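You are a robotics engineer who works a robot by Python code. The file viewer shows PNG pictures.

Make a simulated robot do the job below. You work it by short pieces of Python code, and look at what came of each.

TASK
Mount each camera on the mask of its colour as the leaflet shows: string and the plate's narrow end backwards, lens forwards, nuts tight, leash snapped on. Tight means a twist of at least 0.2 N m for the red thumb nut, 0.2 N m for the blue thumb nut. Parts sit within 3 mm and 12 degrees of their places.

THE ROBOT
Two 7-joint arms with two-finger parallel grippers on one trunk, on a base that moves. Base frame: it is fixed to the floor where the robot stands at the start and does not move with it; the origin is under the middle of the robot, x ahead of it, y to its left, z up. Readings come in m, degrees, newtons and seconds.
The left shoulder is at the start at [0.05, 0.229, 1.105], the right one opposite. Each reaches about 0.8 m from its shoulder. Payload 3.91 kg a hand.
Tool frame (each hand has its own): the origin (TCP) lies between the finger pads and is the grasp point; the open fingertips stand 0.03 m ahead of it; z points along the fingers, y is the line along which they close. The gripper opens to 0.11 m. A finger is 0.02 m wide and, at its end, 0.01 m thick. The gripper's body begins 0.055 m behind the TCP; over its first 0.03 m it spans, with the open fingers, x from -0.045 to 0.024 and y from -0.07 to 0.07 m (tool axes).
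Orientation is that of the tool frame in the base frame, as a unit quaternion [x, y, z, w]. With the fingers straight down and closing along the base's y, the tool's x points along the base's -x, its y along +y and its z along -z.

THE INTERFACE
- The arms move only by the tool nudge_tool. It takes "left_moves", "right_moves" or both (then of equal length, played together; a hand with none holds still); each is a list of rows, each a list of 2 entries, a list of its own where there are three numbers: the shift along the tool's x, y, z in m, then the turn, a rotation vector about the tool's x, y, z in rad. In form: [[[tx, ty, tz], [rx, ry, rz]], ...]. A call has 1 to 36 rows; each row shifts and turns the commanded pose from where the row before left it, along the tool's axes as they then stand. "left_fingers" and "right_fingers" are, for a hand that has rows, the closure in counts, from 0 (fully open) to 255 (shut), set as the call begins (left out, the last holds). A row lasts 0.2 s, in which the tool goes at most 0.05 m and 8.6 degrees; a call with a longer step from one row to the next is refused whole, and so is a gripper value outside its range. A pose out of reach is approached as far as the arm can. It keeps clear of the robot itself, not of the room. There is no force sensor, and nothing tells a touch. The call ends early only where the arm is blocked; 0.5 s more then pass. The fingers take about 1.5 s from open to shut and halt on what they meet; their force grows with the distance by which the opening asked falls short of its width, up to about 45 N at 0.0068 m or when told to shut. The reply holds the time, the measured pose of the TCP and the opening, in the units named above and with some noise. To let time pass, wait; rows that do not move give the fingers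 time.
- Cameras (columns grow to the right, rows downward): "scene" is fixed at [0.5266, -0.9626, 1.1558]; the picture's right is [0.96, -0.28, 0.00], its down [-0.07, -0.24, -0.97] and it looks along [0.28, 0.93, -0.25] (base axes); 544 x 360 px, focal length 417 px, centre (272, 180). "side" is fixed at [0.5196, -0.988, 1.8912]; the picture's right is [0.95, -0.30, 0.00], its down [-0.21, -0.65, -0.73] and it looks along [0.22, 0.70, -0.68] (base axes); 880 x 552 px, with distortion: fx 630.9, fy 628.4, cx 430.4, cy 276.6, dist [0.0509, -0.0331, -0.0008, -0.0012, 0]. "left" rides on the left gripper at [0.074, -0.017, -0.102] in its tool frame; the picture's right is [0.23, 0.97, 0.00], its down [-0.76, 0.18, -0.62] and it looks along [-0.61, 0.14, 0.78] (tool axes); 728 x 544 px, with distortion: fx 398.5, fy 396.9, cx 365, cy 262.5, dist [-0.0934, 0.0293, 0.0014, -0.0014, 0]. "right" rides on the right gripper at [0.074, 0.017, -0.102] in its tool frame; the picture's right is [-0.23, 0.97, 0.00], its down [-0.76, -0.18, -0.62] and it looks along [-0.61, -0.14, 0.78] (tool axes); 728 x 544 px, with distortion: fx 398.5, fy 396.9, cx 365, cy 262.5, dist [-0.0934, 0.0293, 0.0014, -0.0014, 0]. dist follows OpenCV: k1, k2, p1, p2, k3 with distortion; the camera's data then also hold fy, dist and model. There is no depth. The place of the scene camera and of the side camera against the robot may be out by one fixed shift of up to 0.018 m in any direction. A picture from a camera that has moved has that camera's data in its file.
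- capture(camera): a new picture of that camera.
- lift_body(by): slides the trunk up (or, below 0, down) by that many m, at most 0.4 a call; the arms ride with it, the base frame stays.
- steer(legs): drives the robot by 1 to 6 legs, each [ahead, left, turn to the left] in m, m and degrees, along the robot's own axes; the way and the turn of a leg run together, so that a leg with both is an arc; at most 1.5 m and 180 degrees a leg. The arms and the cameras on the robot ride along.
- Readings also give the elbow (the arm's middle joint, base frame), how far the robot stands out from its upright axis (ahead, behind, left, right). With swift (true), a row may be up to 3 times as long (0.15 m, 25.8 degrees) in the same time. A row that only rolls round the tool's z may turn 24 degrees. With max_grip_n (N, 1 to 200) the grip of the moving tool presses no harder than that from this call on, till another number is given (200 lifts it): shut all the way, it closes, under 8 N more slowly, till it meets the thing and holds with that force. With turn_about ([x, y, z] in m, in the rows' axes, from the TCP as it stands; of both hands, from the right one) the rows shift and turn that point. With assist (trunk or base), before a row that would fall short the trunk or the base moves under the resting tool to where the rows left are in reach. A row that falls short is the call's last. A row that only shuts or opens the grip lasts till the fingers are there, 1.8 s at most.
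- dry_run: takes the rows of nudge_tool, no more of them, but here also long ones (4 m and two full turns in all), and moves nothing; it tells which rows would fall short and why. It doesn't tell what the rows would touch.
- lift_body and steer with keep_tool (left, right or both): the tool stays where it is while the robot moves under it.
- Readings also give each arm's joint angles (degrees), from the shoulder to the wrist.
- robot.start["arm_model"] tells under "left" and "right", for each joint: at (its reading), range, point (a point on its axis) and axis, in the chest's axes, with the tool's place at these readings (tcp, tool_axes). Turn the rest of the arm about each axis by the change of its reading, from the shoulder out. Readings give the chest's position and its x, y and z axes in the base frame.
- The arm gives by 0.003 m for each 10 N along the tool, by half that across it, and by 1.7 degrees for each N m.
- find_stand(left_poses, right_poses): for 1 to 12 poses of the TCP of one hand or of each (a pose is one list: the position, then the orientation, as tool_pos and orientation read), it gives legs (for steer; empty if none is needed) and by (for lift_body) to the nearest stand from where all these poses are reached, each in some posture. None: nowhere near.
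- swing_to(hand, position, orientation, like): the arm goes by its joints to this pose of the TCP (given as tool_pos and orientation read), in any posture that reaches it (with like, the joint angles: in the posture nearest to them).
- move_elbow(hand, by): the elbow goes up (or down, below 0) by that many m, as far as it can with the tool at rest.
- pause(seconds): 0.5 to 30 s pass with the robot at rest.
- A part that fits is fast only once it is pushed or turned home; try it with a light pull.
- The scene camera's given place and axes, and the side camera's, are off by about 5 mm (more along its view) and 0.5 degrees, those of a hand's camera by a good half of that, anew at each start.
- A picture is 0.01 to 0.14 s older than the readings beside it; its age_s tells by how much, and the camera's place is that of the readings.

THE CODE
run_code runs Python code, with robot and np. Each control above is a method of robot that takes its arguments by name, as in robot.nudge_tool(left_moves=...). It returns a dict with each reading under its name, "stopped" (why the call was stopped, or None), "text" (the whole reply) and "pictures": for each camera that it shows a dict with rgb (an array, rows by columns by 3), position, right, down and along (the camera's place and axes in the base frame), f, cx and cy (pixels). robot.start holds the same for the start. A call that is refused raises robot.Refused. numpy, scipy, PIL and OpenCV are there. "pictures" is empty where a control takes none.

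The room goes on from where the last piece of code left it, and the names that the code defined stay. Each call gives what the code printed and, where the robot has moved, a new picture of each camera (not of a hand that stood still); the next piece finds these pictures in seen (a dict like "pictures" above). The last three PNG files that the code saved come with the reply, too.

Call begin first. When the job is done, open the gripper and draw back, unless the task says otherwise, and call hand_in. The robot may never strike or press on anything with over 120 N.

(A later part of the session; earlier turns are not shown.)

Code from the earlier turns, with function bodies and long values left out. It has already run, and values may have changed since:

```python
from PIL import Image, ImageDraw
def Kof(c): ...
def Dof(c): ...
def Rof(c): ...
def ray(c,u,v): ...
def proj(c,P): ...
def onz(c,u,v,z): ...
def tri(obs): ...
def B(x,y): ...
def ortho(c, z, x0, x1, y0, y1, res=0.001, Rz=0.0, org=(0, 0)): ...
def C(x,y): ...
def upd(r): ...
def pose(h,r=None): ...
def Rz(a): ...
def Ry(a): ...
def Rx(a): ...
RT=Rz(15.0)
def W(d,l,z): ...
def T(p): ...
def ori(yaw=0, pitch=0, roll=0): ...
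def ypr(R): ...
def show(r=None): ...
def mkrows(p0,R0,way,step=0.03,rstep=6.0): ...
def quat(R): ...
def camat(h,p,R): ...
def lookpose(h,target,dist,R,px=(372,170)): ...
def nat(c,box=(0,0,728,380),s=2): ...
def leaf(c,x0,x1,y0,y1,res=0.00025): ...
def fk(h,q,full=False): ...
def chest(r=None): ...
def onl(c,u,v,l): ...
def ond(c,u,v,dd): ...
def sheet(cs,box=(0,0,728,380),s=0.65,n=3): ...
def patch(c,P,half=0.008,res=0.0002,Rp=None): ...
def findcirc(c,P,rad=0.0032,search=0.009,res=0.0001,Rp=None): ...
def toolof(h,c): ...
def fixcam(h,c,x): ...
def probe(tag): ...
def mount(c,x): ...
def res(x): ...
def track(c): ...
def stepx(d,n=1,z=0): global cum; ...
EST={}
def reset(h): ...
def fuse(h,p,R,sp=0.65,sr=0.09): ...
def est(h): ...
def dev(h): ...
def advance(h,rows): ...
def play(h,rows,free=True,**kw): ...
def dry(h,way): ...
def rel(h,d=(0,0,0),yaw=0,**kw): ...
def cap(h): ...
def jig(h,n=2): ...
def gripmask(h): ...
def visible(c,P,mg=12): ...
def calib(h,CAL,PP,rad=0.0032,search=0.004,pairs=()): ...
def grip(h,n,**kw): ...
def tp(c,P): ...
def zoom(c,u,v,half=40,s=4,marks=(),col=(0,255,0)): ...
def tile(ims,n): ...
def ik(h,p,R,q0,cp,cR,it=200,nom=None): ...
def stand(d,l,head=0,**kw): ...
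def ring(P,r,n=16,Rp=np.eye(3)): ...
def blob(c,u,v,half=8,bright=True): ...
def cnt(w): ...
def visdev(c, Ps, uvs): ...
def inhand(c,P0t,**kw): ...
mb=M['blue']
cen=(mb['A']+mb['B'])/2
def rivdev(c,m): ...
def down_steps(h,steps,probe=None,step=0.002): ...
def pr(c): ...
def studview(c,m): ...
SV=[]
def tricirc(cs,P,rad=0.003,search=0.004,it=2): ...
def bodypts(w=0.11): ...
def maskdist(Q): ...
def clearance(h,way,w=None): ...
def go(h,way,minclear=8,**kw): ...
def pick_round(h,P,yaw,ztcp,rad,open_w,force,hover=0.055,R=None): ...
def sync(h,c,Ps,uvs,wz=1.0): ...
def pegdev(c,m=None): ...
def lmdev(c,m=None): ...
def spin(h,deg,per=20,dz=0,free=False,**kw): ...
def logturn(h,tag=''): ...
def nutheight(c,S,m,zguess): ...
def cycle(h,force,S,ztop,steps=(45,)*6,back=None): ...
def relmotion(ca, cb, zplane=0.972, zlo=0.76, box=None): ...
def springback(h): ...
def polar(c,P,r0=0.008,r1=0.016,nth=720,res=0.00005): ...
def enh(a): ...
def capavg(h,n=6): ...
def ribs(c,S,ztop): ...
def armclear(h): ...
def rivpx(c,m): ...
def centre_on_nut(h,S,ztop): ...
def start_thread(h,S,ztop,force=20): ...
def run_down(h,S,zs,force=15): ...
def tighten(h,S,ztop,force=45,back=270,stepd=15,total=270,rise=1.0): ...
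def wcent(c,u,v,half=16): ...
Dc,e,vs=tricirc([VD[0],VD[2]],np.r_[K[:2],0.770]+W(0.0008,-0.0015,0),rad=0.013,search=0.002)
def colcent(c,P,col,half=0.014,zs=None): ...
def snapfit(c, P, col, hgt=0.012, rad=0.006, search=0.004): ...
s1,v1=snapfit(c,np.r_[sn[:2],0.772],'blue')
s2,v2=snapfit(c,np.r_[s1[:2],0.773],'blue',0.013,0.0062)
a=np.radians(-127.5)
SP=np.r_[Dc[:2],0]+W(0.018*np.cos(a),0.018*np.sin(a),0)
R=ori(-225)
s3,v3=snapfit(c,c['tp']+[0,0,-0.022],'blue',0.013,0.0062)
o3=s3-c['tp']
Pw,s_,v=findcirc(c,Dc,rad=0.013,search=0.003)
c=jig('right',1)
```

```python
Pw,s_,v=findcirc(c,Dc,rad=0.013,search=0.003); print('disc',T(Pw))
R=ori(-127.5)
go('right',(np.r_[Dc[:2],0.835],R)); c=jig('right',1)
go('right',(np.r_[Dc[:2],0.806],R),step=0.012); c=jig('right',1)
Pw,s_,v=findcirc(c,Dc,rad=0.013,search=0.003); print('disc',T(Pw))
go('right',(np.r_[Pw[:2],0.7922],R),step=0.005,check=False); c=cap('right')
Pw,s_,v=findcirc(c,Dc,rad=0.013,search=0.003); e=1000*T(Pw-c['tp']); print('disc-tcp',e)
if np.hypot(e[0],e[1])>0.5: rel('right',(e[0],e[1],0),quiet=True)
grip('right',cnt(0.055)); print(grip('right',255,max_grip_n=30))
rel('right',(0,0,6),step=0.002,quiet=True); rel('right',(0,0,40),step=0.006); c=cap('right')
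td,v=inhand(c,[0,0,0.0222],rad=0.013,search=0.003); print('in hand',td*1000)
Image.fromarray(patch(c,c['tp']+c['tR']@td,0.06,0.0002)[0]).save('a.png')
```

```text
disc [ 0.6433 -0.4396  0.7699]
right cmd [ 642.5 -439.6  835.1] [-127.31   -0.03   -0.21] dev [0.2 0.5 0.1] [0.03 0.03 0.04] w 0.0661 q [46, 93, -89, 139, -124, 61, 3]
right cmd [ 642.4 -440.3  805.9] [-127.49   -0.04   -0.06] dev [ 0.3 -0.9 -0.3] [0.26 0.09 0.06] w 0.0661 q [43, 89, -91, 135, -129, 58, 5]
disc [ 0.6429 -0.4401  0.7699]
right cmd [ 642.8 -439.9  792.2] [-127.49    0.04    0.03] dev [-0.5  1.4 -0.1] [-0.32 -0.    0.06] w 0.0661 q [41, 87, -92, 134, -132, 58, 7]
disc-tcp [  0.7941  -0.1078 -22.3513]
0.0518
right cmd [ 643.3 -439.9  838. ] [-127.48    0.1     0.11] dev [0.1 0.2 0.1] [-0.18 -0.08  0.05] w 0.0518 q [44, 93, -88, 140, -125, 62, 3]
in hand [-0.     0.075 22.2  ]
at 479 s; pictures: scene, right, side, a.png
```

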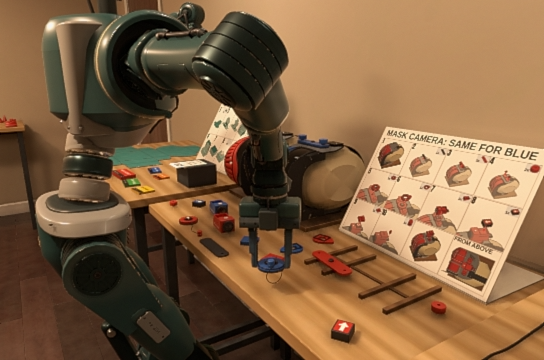

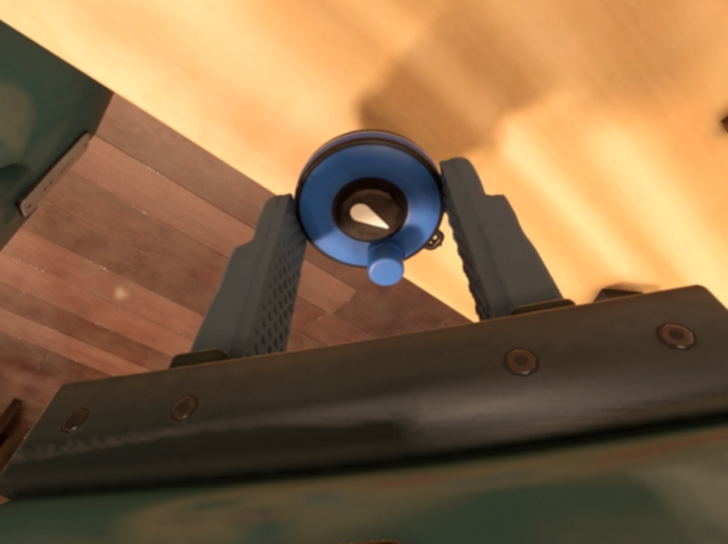

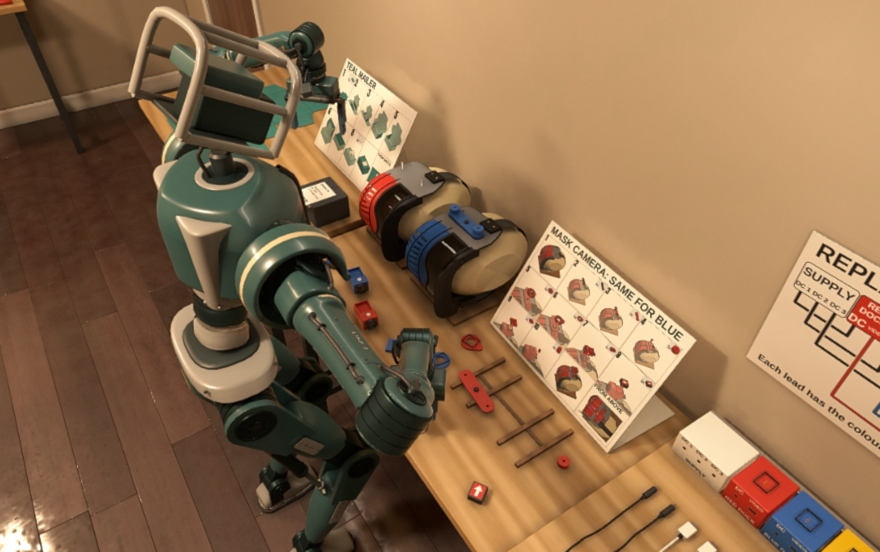

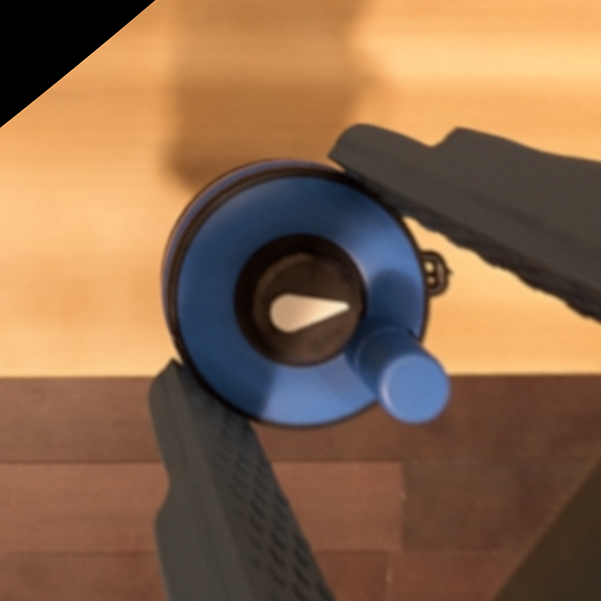

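```python
R=ori(-45+0.45)
go('right',[(W(0.70,-0.45,0.90),ori(-115)),(W(0.76,-0.40,1.04),ori(-90)),(W(0.84,-0.27,1.085),ori(-65)),(cen+W(0.012,0,0.085),R)],step=0.014,rstep=3)
c=jig('right',1); print(lmdev(c))
td,v=inhand(c,[0,0,0.0222],rad=0.013,search=0.003); print('in hand',td*1000)
go('right',(cen+W(0.012,0,0.045),R),step=0.006); c=jig('right',1); print(lmdev(c))
```

```text
right cmd [ 982.6 -136.  1073.7] [-44.99  -0.     0.  ] dev [ 0.3 -0.1  0. ] [ 0.    0.   -0.03] w 0.0518 q [95, 9, -83, 61, -90, 100, -82]
[('r2', [-2.67, 7.18])]
in hand [ 0.8  0.2 22.2]
right cmd [ 979.6 -135.3 1033.1] [-44.52  -0.     0.  ] dev [-0.2 -0.2 -1.3] [ 0.   -0.    0.09] w 0.0518 q [91, 10, -84, 64, -91, 96, -81]
[]
at 493 s; pictures: scene, right, side
```

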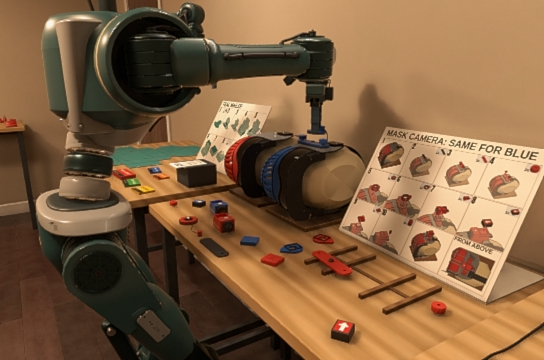

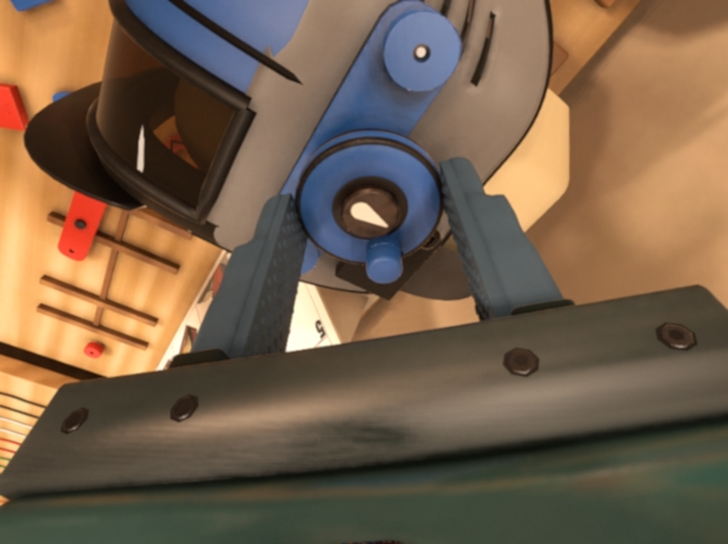

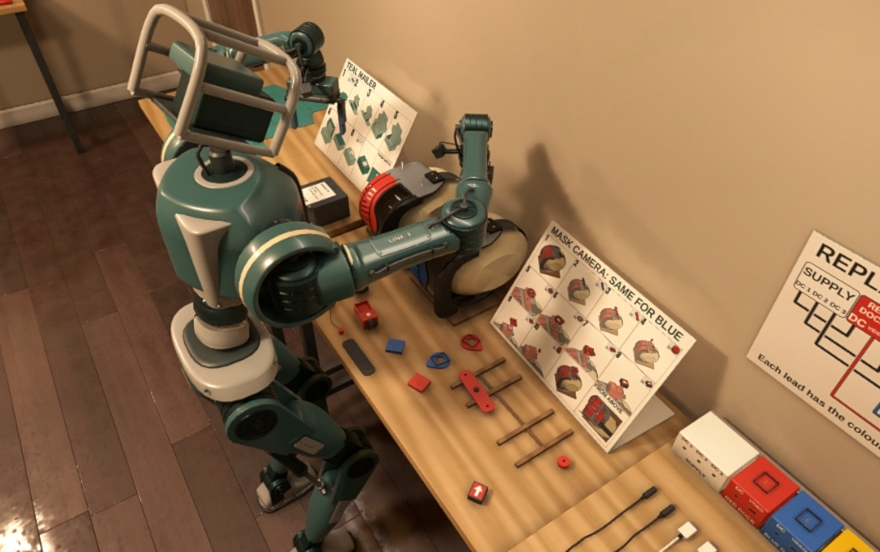

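```python
td,v=inhand(c,[0,0,0.0222],rad=0.013,search=0.003); print('in hand',td*1000)
for z in (0.021,0.022,0.023,0.024,0.025):
    Pw,s_,v=findcirc(c,c['tp']+c['tR']@np.array([0,0,z]),rad=0.013,search=0.003); print(z,(1000*c['tR'].T@(Pw-c['tp'])).round(2),round(s_,4))
def avgfixed(name,n=6):
    cs=[robot.capture(camera=name)['pictures'][name] for i in range(n)]; c=dict(cs[0]); c['rgb']=np.mean([x['rgb'].astype(np.float32) for x in cs],0).astype(np.uint8); return c
k=avgfixed('scene'); k2=avgfixed('side')
tile([zoom(k,317,137,30,9),zoom(c,372,205,90,3)],2).save('a.png')
```

```text
in hand [ 0.8  0.2 22.2]
0.021 [ 1.48  0.33 21.  ] 0.3242
0.022 [ 0.92  0.22 22.  ] 0.3302
0.023 [ 0.3   0.13 23.  ] 0.3285
0.024 [-0.3   0.02 24.  ] 0.3188
0.025 [-0.92 -0.08 25.  ] 0.3027
at 493 s; pictures: a.png
```

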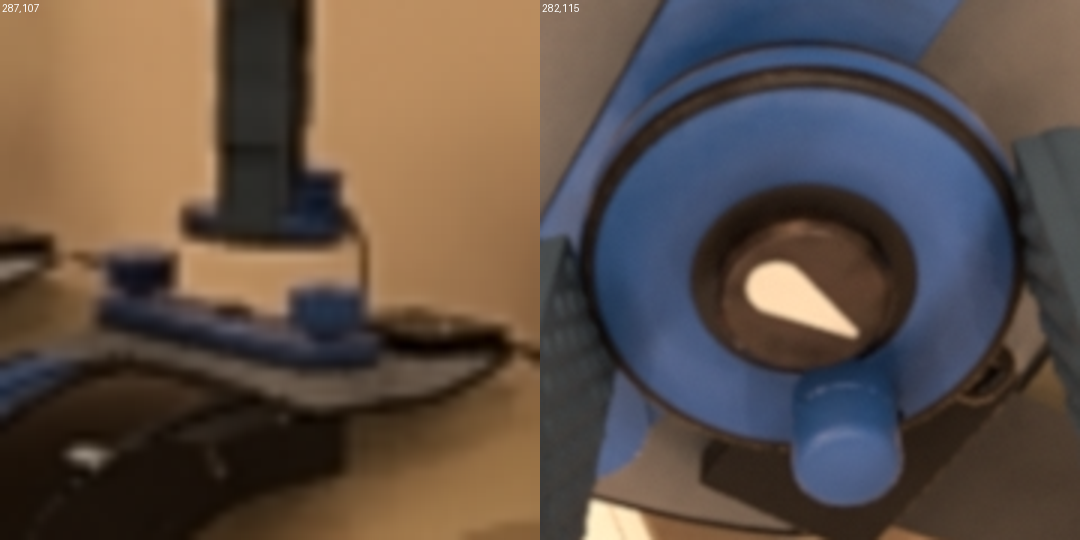

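```python
go('right',[(cen+W(0.010,0,0.034),R),(cen+W(0,0,0.028),R)],step=0.003)
c=jig('right',1)
NA=np.r_[mb['A'][:2],0.9912]; Pw,s_,v=findcirc(c,NA,rad=0.0119,search=0.003); print('nut A seen-map',1000*T(Pw-NA))
b=blob(c,*proj(c,mb['A'])[0],half=8); e=1000*T(onz(c,*b,mb['A'][2])-mb['A']); print('stud A seen-map',e)
td,v2=inhand(c,[0,0,0.023],rad=0.013,search=0.003); print('in hand',td*1000)
tile([Image.fromarray(v),Image.fromarray(v2)],2).save('a.png')
```

```text
right cmd [ 967.7 -135.  1016.5] [-44.53  -0.     0.  ] dev [ 0.1  1.8 -0.2] [-0.  -0.   0.1] w 0.0518 q [90, 11, -85, 68, -92, 94, -79]
nut A seen-map [0.375 0.375 0.   ]
stud A seen-map [0.7135 0.5042 0.    ]
in hand [ 0.3    0.125 23.   ]
at 497 s; pictures: scene, right, side, a.png
```

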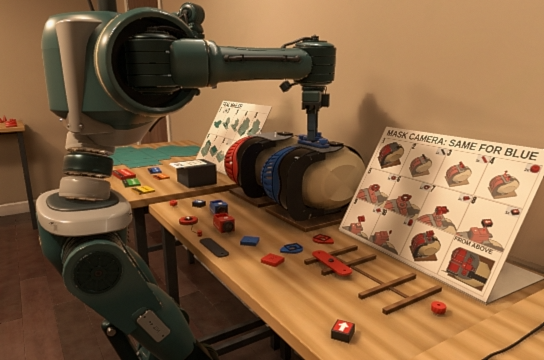

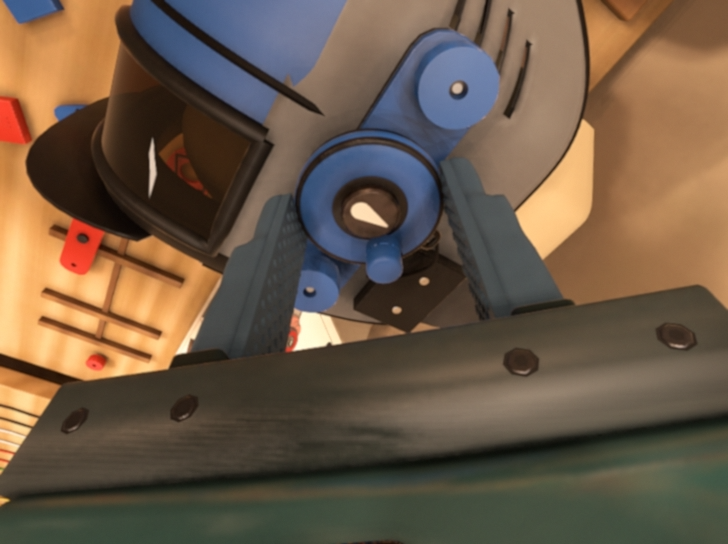

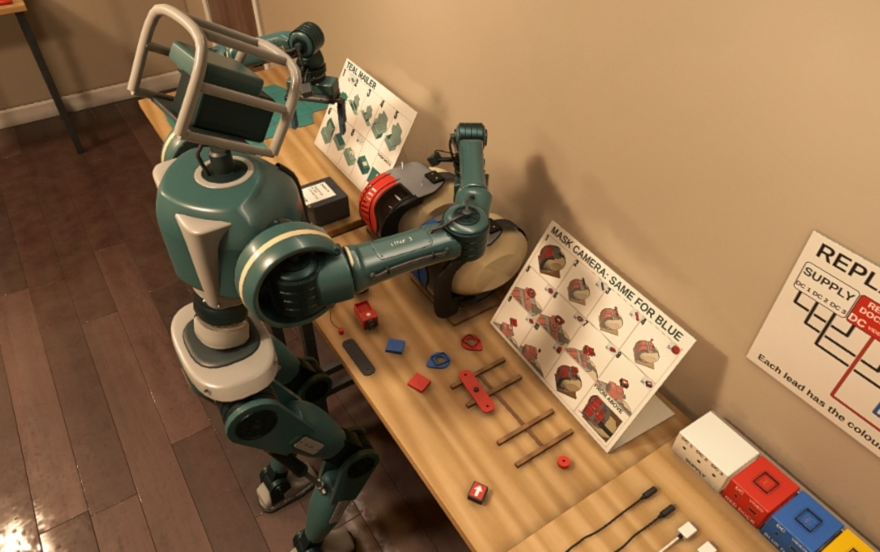

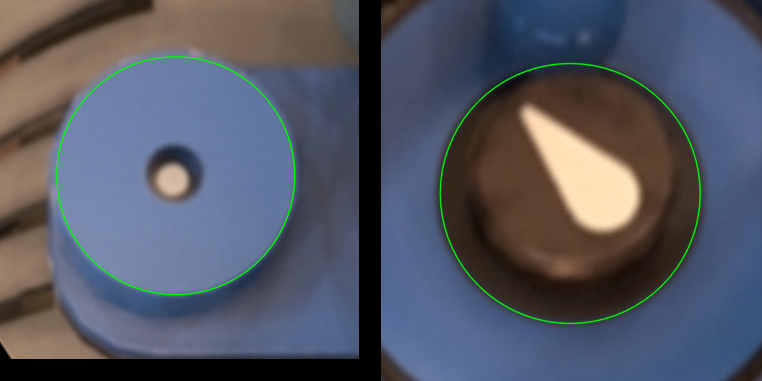

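```python
mb['NA']=np.r_[mb['A'][:2],0.9912]; mb['NB']=np.r_[mb['B'][:2],0.9912]
def landmarks(c,m,use=('NA','NB','r')):
    Ps,uv=rivpx(c,m) if 'r' in use else ([],[])
    for k in('NA','NB'):
        if k in use and k in m:
            u=proj(c,m[k])[0]
            if 20<u[0]<708 and 15<u[1]<325:
                Pw,s_,v=findcirc(c,m[k],rad=0.0027,search=0.003)
                if s_>0.14: Ps.append(m[k]); uv.append(proj(c,Pw)[0])
    return Ps,uv
def lmprobe(m,use=('NA','NB','r')):
    def f(c):
        Ps,uv=landmarks(c,m,use)
        if len(Ps)<2: return 'few'
        x,res=visdev(c,Ps,uv); return 'true',(1000*T(c['tp']+x-(m['A']+m['B'])/2*[1,1,0])).round(1).tolist(),len(Ps),round(float(np.abs(res).max()),1)
    return f
pb=lmprobe(mb); print(pb(c))
Ps,uv=landmarks(c,mb); sync('right',c,Ps,uv,wz=0.3)
go('right',(cen+W(0,0,0.0265),R),free=False,check=False,quiet=True)
c=down_steps('right',[1.5,1.5,1.5,1.5,1.5],pb)
```

```text
('true', [-0.5, -0.4, 1015.7], 4, 0.9)
sync [-0.39 -0.57 -0.68] res px [-0.2 -0.8 -0.  -0.6  0.3  0.2 -0.3  0.9]
z 1013.5 dev [0.8 1.6 0.8] camdev [0.5 1.  1.5] rot [-0.   -0.    0.12] w 0.0518 ('true', [1.0, -0.0, 1014.3], 4, 1.0)
z 1012.0 dev [0.3 0.9 0.2] camdev [ 0.6 -0.2  0.6] rot [-0.   -0.    0.12] w 0.0518 ('true', [0.9, 0.0, 1012.3], 4, 1.0)
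z 1010.5 dev [ 1.7  0.8 -0.1] camdev [0.7 0.9 0.5] rot [-0.   -0.    0.12] w 0.0518 ('true', [0.9, 0.1, 1010.7], 4, 1.0)
z 1009.0 dev [1.6 0.8 1. ] camdev [ 0.9 -0.1  2.3] rot [-0.06 -0.1   0.12] w 0.0518 ('true', [0.8, 0.2, 1010.3], 4, 0.9)
z 1007.5 dev [-0.5  1.6  2.8] camdev [0.4 0.8 2.5] rot [-0.01 -0.26  0.12] w 0.0518 ('true', [0.5, -0.1, 1009.5], 4, 0.9)
at 500 s; pictures: scene, right, side
```

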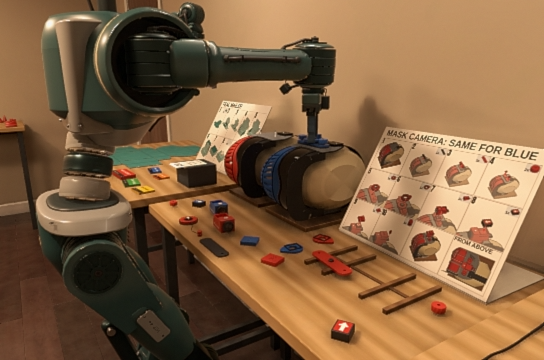

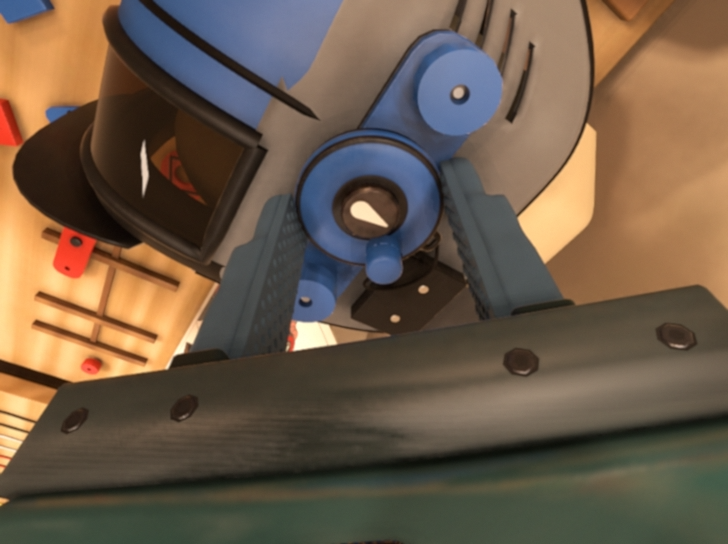

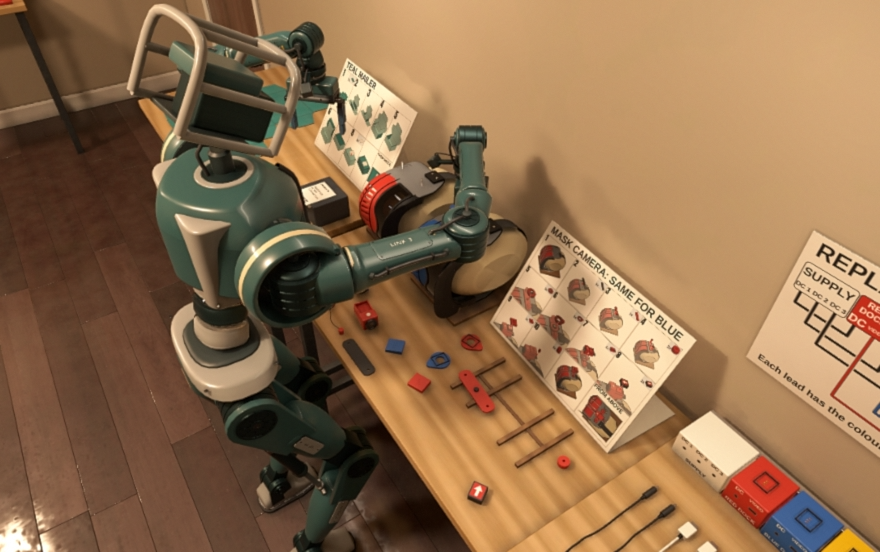

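```python
def discz(c,m,zguess=0.986,rad=0.013):
    Ps,uv=landmarks(c,m); x,res=visdev(c,Ps,uv); d=dict(c); d['position']=c['position']+x; d['tp']=c['tp']+x
    ce=(m['A']+m['B'])/2; Pw,s_,v=findcirc(d,np.r_[ce[:2],zguess],rad=rad,search=0.004); r_=ray(d,*proj(d,Pw)[0]); o=d['position']
    t=((ce[:2]-o[:2])@r_[:2])/(r_[:2]@r_[:2]); Q=o+t*r_
    return 'tcp z %.1f  part z %.1f  side %.1f'%(1000*d['tp'][2],1000*Q[2],1000*np.linalg.norm(Q[:2]-ce[:2]))
print(discz(c,mb))
c=down_steps('right',[1.5,1.5,1.5],lambda c:discz(c,mb))
```

```text
tcp z 1009.5  part z 986.6  side 0.5
z 1006.0 dev [-0.6  1.6  4.3] camdev [0.3 0.8 4. ] rot [-0.01 -0.26  0.12] w 0.0518 tcp z 1009.1  part z 986.5  side 0.5
z 1004.5 dev [-0.6  1.6  5.8] camdev [0.3 0.9 5.5] rot [-0.01 -0.26  0.12] w 0.0518 tcp z 1007.6  part z 986.0  side 1.1
z 1003.0 dev [-0.6  1.6  7.3] camdev [0.3 0.8 7. ] rot [-0.13 -0.45  0.12] w 0.0518 tcp z 999.9  part z 982.8  side 2.7
at 501 s; pictures: scene, side
```

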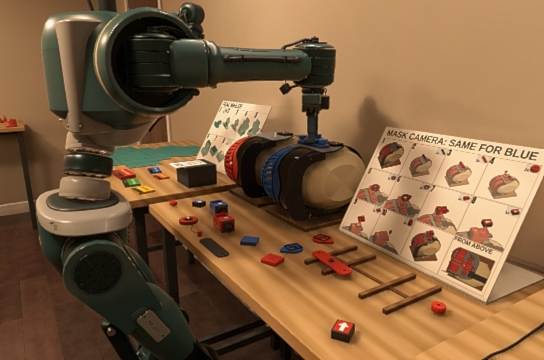

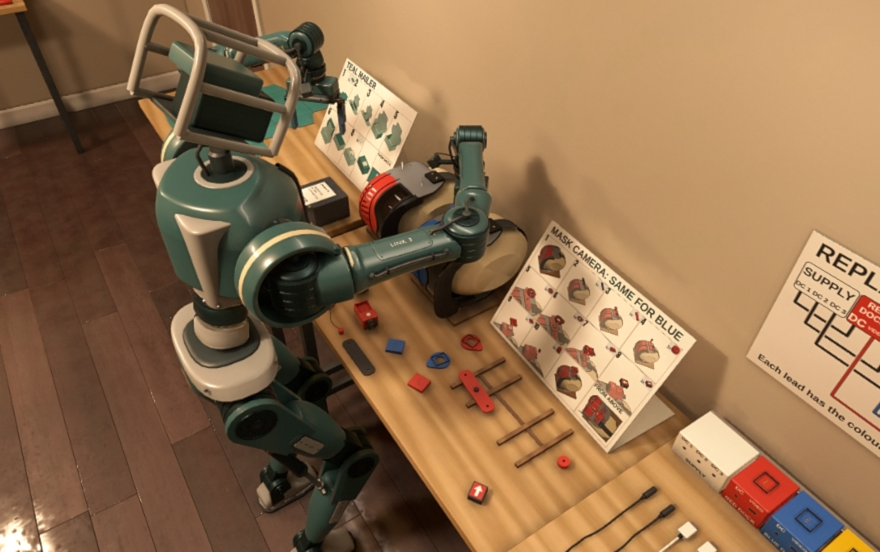

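```python
def down_steps(h,steps,probe=None,step=0.002):
    for dz in steps:
        rel(h,(0,0,-dz),step=step,free=False,quiet=True); c=cap(h); dp,dr=dev(h); cd=1000*T(c['rawtool'][0]-EST[h]['p'])
        print('z %.1f'%(1000*EST[h]['p'][2]),'dev',((dp+cd)/2).round(1),'rot',dr.round(2),'w',c['w'],probe(c) if probe else '')
    return c
EST['right']['free']=False; c=cap('right'); print(discz(c,mb))
c=down_steps('right',[-6.5,-1.5,-1.5],lambda c:discz(c,mb))
```

```text
tcp z 1009.4  part z 986.5  side 0.5
z 1009.5 dev [-0.1  1.3  0.7] rot [-0.11 -0.2   0.12] w 0.0518 tcp z 1009.4  part z 986.6  side 0.5
z 1011.0 dev [-0.   1.3 -0.8] rot [-0.11 -0.2   0.12] w 0.0518 tcp z 1009.4  part z 986.6  side 0.5
z 1012.5 dev [-0.   1.3 -2.3] rot [-0.06 -0.1   0.12] w 0.0518 tcp z 1009.4  part z 986.5  side 0.5
at 503 s; pictures: scene, side
```

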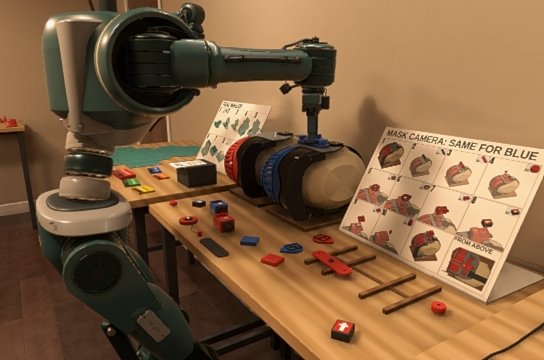

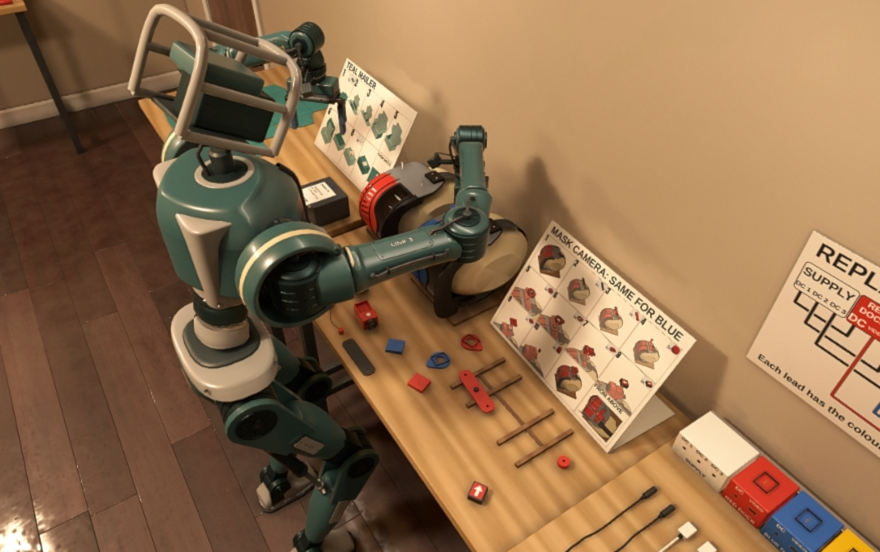

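```python
rel('right',(0,0,-2.6),free=False,quiet=True); print(grip('right',cnt(0.060)))
rel('right',(0,0,35),step=0.008); c1=jig('right',1)
go('right',(cen+W(0.015,-0.01,0.055),ori(-135)),fingers=cnt(0.09)); c2=jig('right',1)
tile([Image.fromarray(patch(k,np.r_[cen[:2],0.986]+W(0.02,-0.01,0),0.07,0.0002)[0]) for k in(c1,c2)],2).save('a.png')
```

```text
0.0595
right cmd [ 967.6 -135.1 1044.9] [-44.52   0.05   0.04] dev [-0.3  0.5  0.1] [-0.01 -0.19  0.09] w 0.0595 q [92, 11, -84, 68, -90, 97, -79]
right cmd [ 982.3 -144.4 1043.6] [-135.      0.08   -0.05] dev [-0.5  0.9  0.1] [-0.01  0.02  0.  ] w 0.0905 q [92, 11, -84, 63, -91, 97, 8]
at 511 s; pictures: scene, right, side, a.png
```

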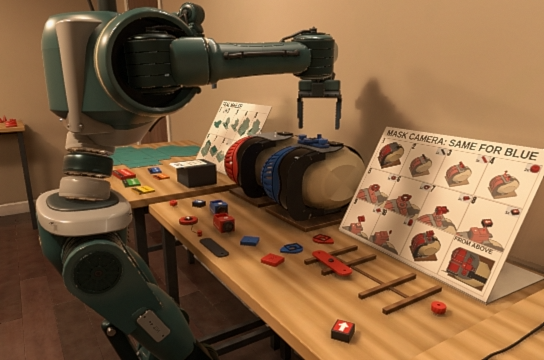

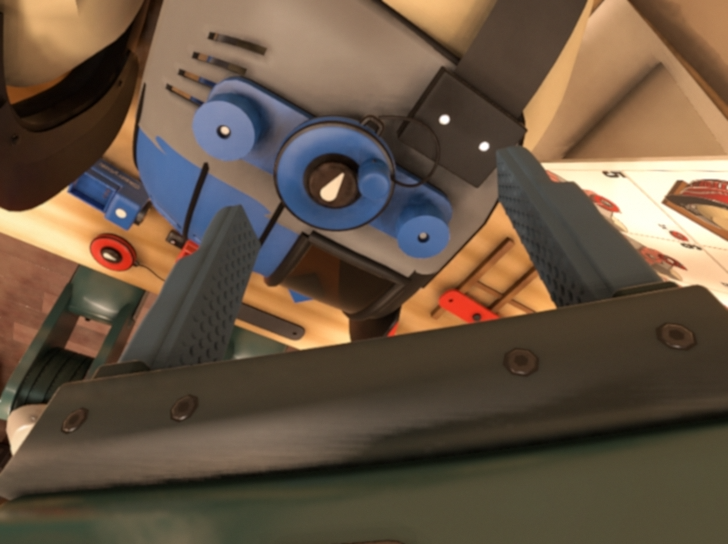

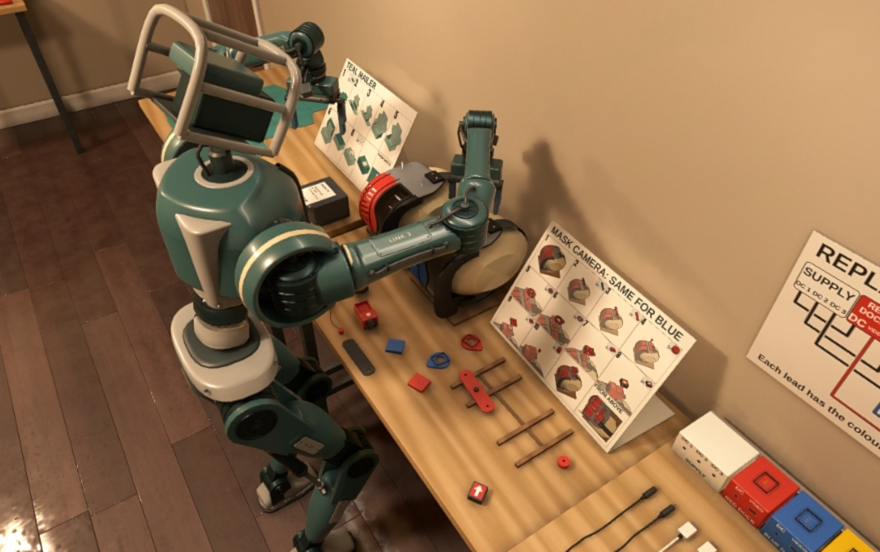

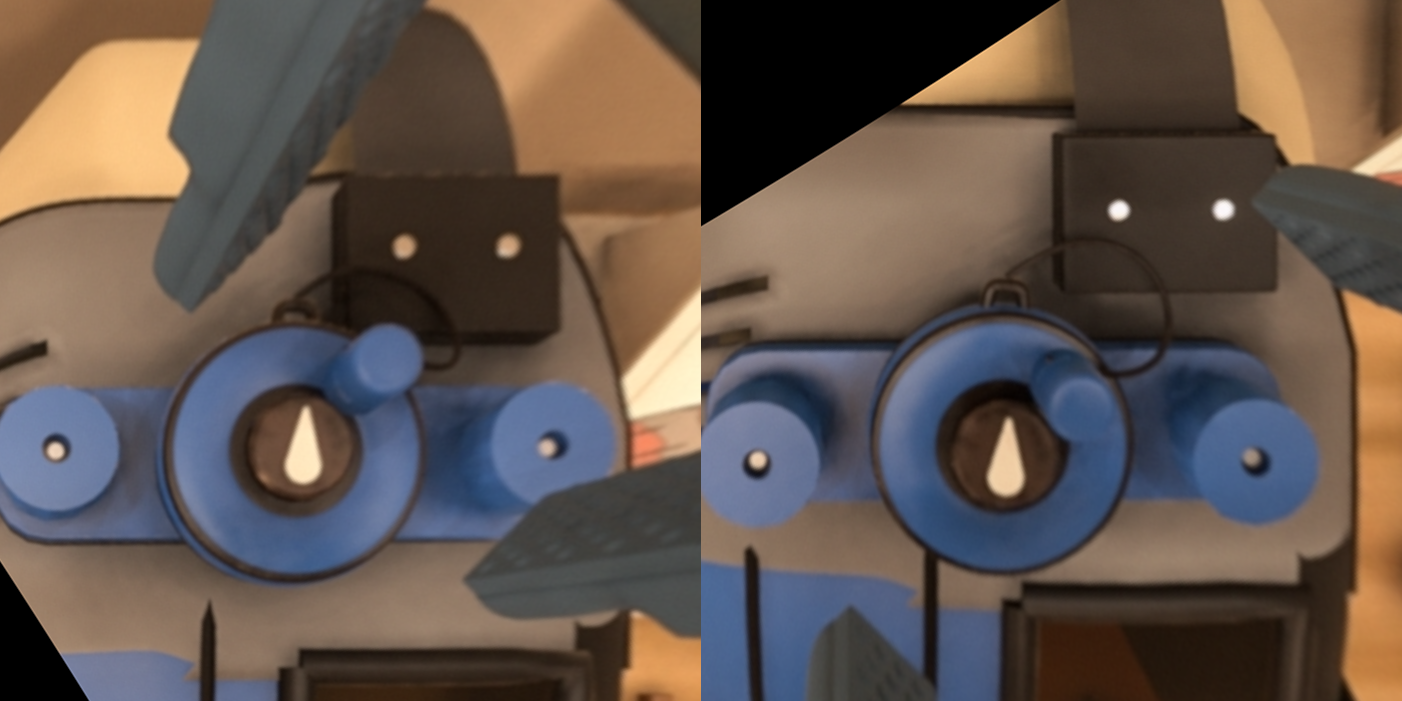

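```python
def patchpt(c,P,half,res,col,row):
    return proj(c,np.array(P)+(half-row*res)*RT[:,0]+(half-col*res)*RT[:,1])[0]
P0=np.r_[cen[:2],0.986]+W(0.02,-0.01,0)
st,e=tri([(c1,*patchpt(c1,P0,0.07,0.0002,390,358)),(c2,*patchpt(c2,P0,0.07,0.0002,380,413))]); print('snap top',T(st),e)
R=ori(-135)
go('right',(np.r_[st[:2],1.032],R),fingers=cnt(0.022),step=0.01); c=jig('right',1); print(pb(c))
Pw,s_,v=findcirc(c,st,rad=0.0058,search=0.002); print('snap',T(Pw)); tile([Image.fromarray(v),zoom(c,*proj(c,st)[0],40,6,proj(c,ring(st,0.006)))],2).save('a.png')
```

```text
snap top [ 0.981  -0.147   0.9994] [0.7, 0.8]
right cmd [ 980.9 -147.  1032. ] [-134.93    0.02   -0.01] dev [-0.5  0.  -0.1] [-0.02  0.09  0.34] w 0.0639 q [91, 11, -84, 65, -92, 96, 8]
('true', [13.1, -12.3, 1032.7], 3, 0.5)
snap [ 0.982  -0.1463  0.9994]
at 514 s; pictures: scene, right, side, a.png
```

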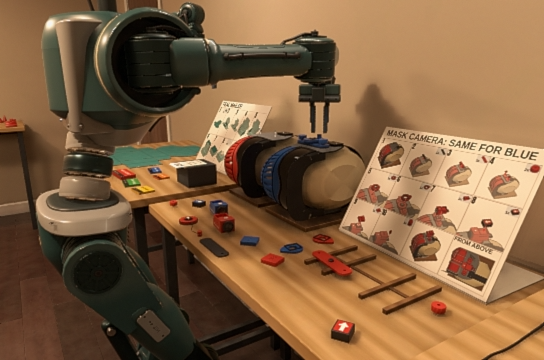

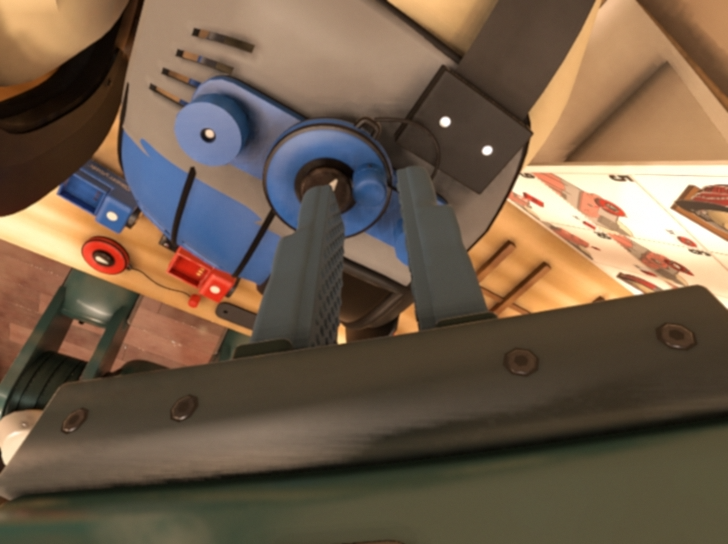

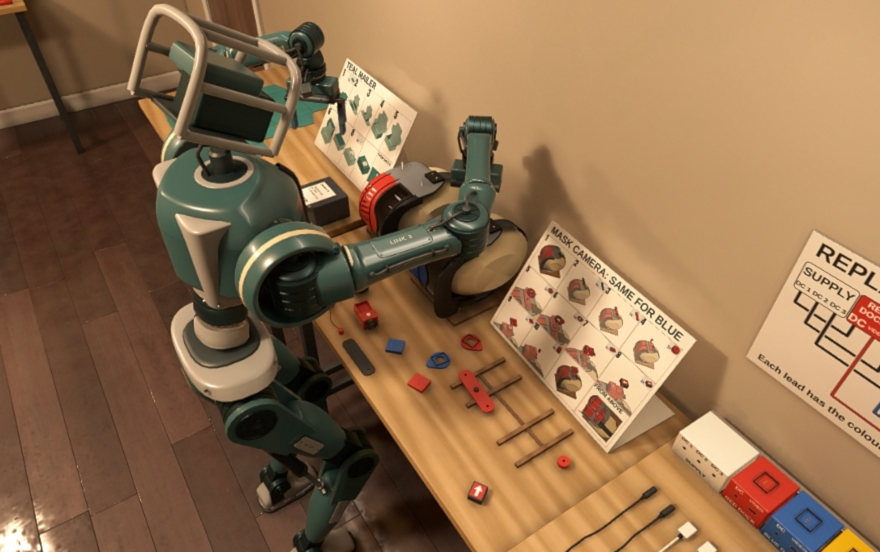

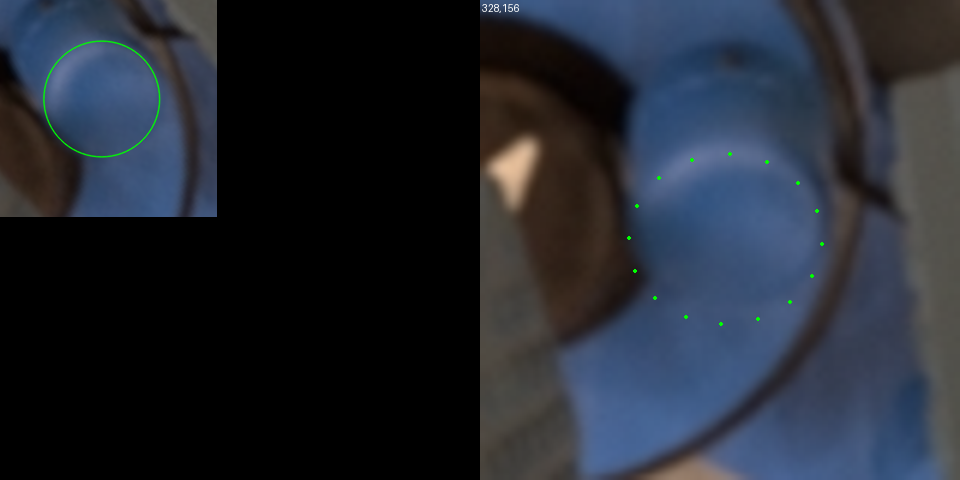

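```python
go('right',(np.r_[(st[:2]+Pw[:2])/2,1.0220],R),step=0.004,check=False)
print(grip('right',255,max_grip_n=15))
rel('right',(0,0,7),step=0.003,quiet=True)
PK=(mb['r1']+mb['r2'])/2+W(-0.002,0,0); R=ori(-90)
go('right',(np.r_[PK[:2],1.028],R),step=0.006,rstep=6)
go('right',(np.r_[PK[:2],1.015],R),step=0.004); c=jig('right',1)
c=down_steps('right',[2,1.5,1.5,1.5],lmprobe(mb,('NA','NB')))
```

```text
right cmd [ 981.7 -146.6 1021.9] [-134.95    0.01   -0.01] dev [ 1.  -0.  -0.5] [-0.03  0.1   0.37] w 0.022 q [90, 11, -85, 64, -92, 95, 8]
0.0118
right cmd [1012.4 -172.9 1027.7] [-90.16   0.07   0.21] dev [ 0.3  0.4 -0.6] [-0.06 -0.18 -0.14] w 0.0118 q [91, 11, -85, 56, -92, 94, -44]
right cmd [1012.3 -173.1 1014.6] [-90.05  -0.09  -0.02] dev [ 0.1  0.  -1.4] [ 0.16  0.03 -0.09] w 0.0118 q [90, 11, -86, 56, -92, 94, -45]
z 1012.7 dev [-0.1 -0.2  1. ] rot [ 0.01  0.03 -0.04] w 0.0118 few
z 1011.2 dev [-0.2  0.6  1. ] rot [ 0.01  0.03 -0.04] w 0.0118 few
z 1009.7 dev [-0.3  0.6  2.6] rot [-0.01 -0.13 -0.04] w 0.0118 few
z 1008.2 dev [-0.1  0.4  3.8] rot [ 0.15 -0.15 -0.11] w 0.0118 few
at 524 s; pictures: scene, right, side
```

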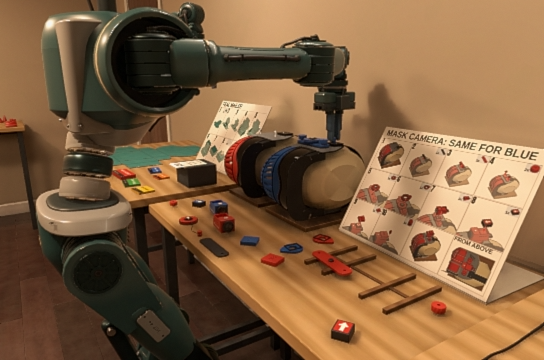

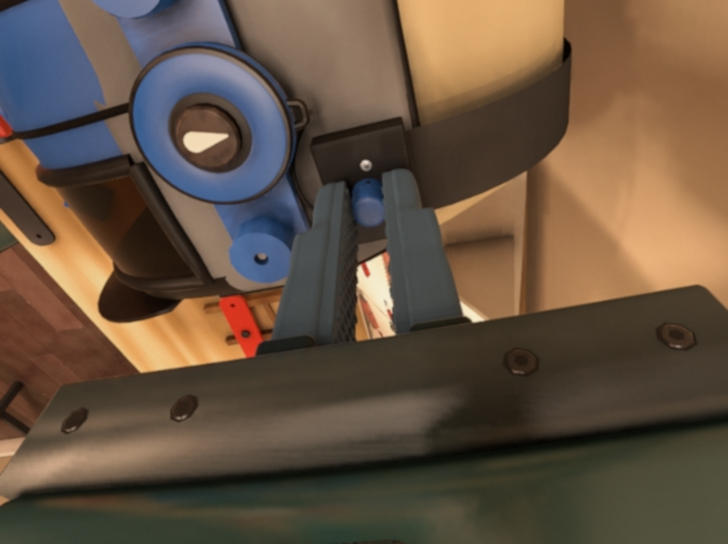

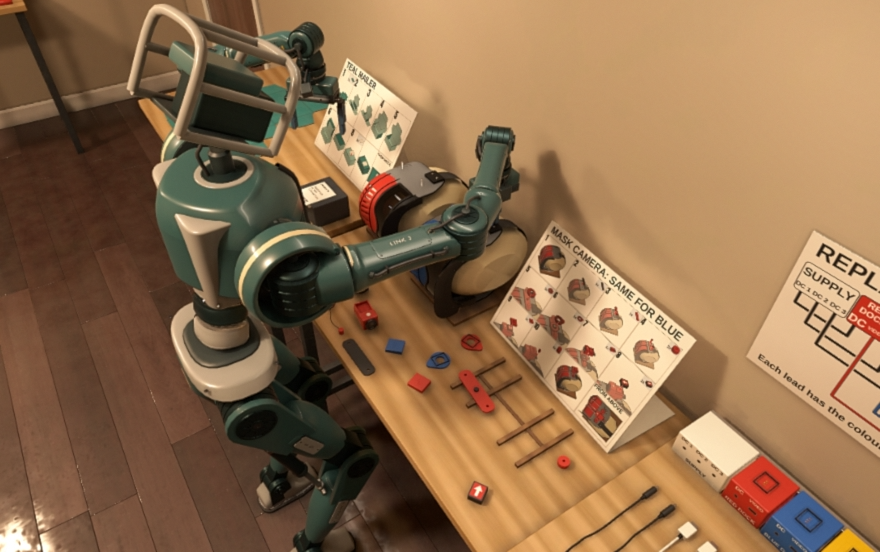

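```python
rel('right',(0,0,3.3),free=False,quiet=True); print(grip('right',cnt(0.021)))
rel('right',(0,0,14),step=0.004,quiet=True); rel('right',(0,0,25),step=0.01,fingers=cnt(0.07)); csn=jig('right',1)
pl=tri([(SV[1],476,208),(SV[2],465,117),(SV[3],366,40),(SV[4],410,160)])[0]
pl,e,vs=tricirc(SV[1:],pl,rad=0.0102,search=0.003); print('plate hole',T(pl),e)
go('right',[(W(0.85,-0.28,1.06),ori(-90)),(W(0.75,-0.34,0.96),ori(-60)),(W(0.765,-0.33,0.84),ori(-30))]); c=jig('right',1); VP=[c]
tile([Image.fromarray(patch(k,pl,0.04,0.00015)[0]) for k in(SV[2],SV[3],c)],3).save('a.png'); zoom(csn,*proj(csn,PK)[0],80,3).save('b.png')
```

```text
0.0209
right cmd [1012.8 -172.9 1050.4] [-90.11  -0.27   0.01] dev [ 0.9  0.1 -0. ] [ 0.05 -0.04 -0.02] w 0.0705 q [93, 10, -84, 55, -91, 97, -45]
plate hole [ 0.7819 -0.3115  0.7626] [0.1, 0.7, 0.4, 0.2]
right cmd [ 766.6 -329.1  839.2] [-29.73  -0.17  -0.34] dev [ 0.2  0.1 -0.1] [-0.02  0.03  0.02] w 0.0705 q [69, 59, -98, 123, -114, 75, -82]
at 533 s; pictures: scene, right, side, a.png, b.png
```

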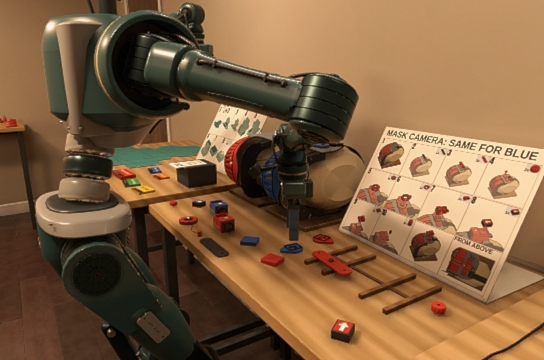

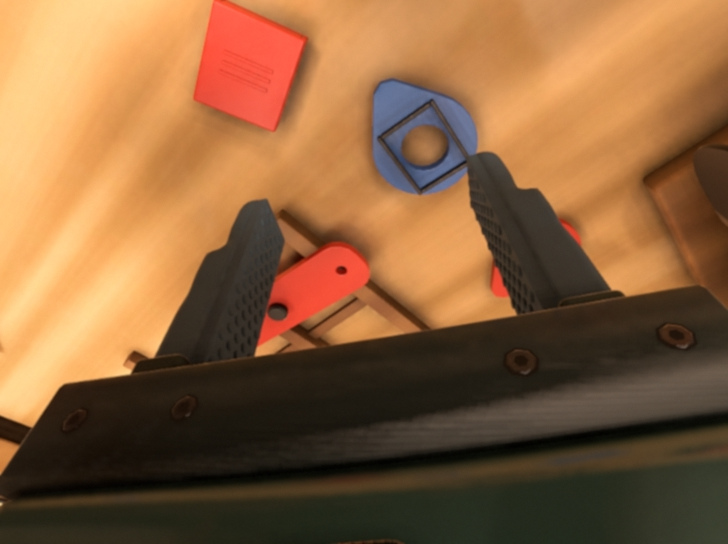

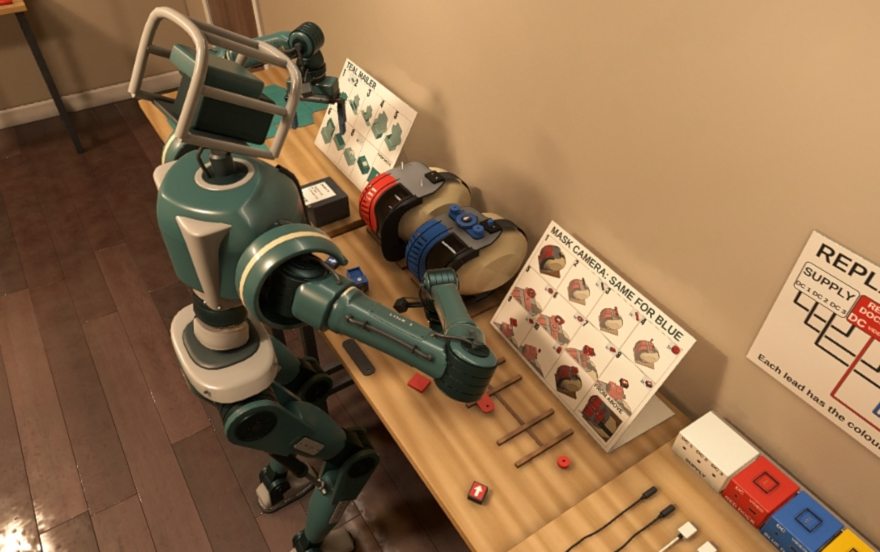

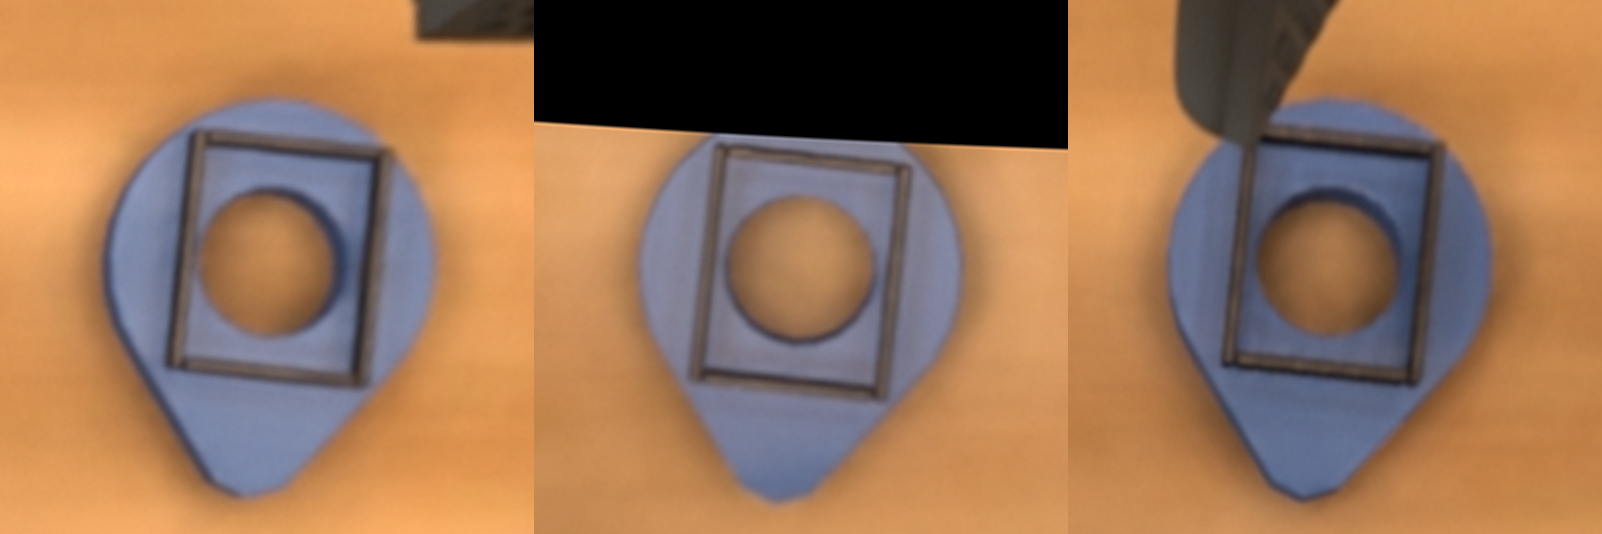

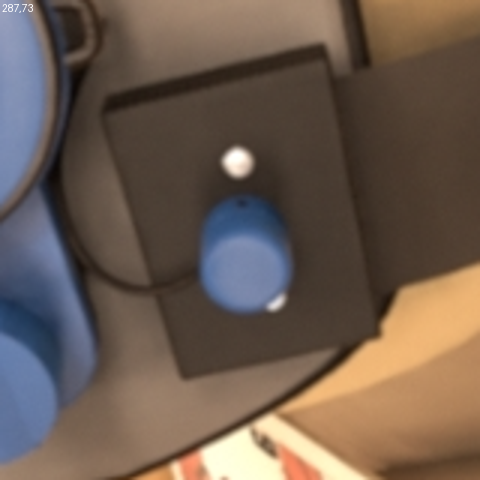

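```python
def spin_to(h,yaw_from,yaw_to,p,n=None):
    n=n or int(np.ceil(abs(yaw_to-yaw_from)/60)); p0=est(h)[0]
    return [(p0+(p-p0)*(i+1)/n,ori(yaw_from+(yaw_to-yaw_from)*(i+1)/n)) for i in range(n)]
pl[2]=0.764; PG=pl+W(0.0055*np.cos(np.radians(174)),0.0055*np.sin(np.radians(174)),0)
go('right',(W(0.76,-0.40,0.87),ori(-30)),quiet=True)
way=spin_to('right',-30,-276,W(0.76,-0.40,0.87))+[(np.r_[PG[:2],0.83],ori(-276)),(np.r_[PG[:2],0.791],ori(-276))]
print(clearance('right',way),dry('right',way))
go('right',way[:-1],fingers=cnt(0.075)); c=jig('right',1); print(armclear('right'))
Image.fromarray(patch(c,pl,0.05,0.00015)[0]).save('a.png')
```

```text
(22, 59) every row is in reach
right cmd [ 775.3 -310.5  829.3] [83.92  0.14 -0.17] dev [-0.2  0.1 -0.1] [ 0.   -0.01 -0.  ] w 0.0754 q [61, 55, -90, 120, -117, 78, 164]
(array([ 0.648, -0.576,  1.09 ]), 79)
at 544 s; pictures: scene, right, side, a.png
```

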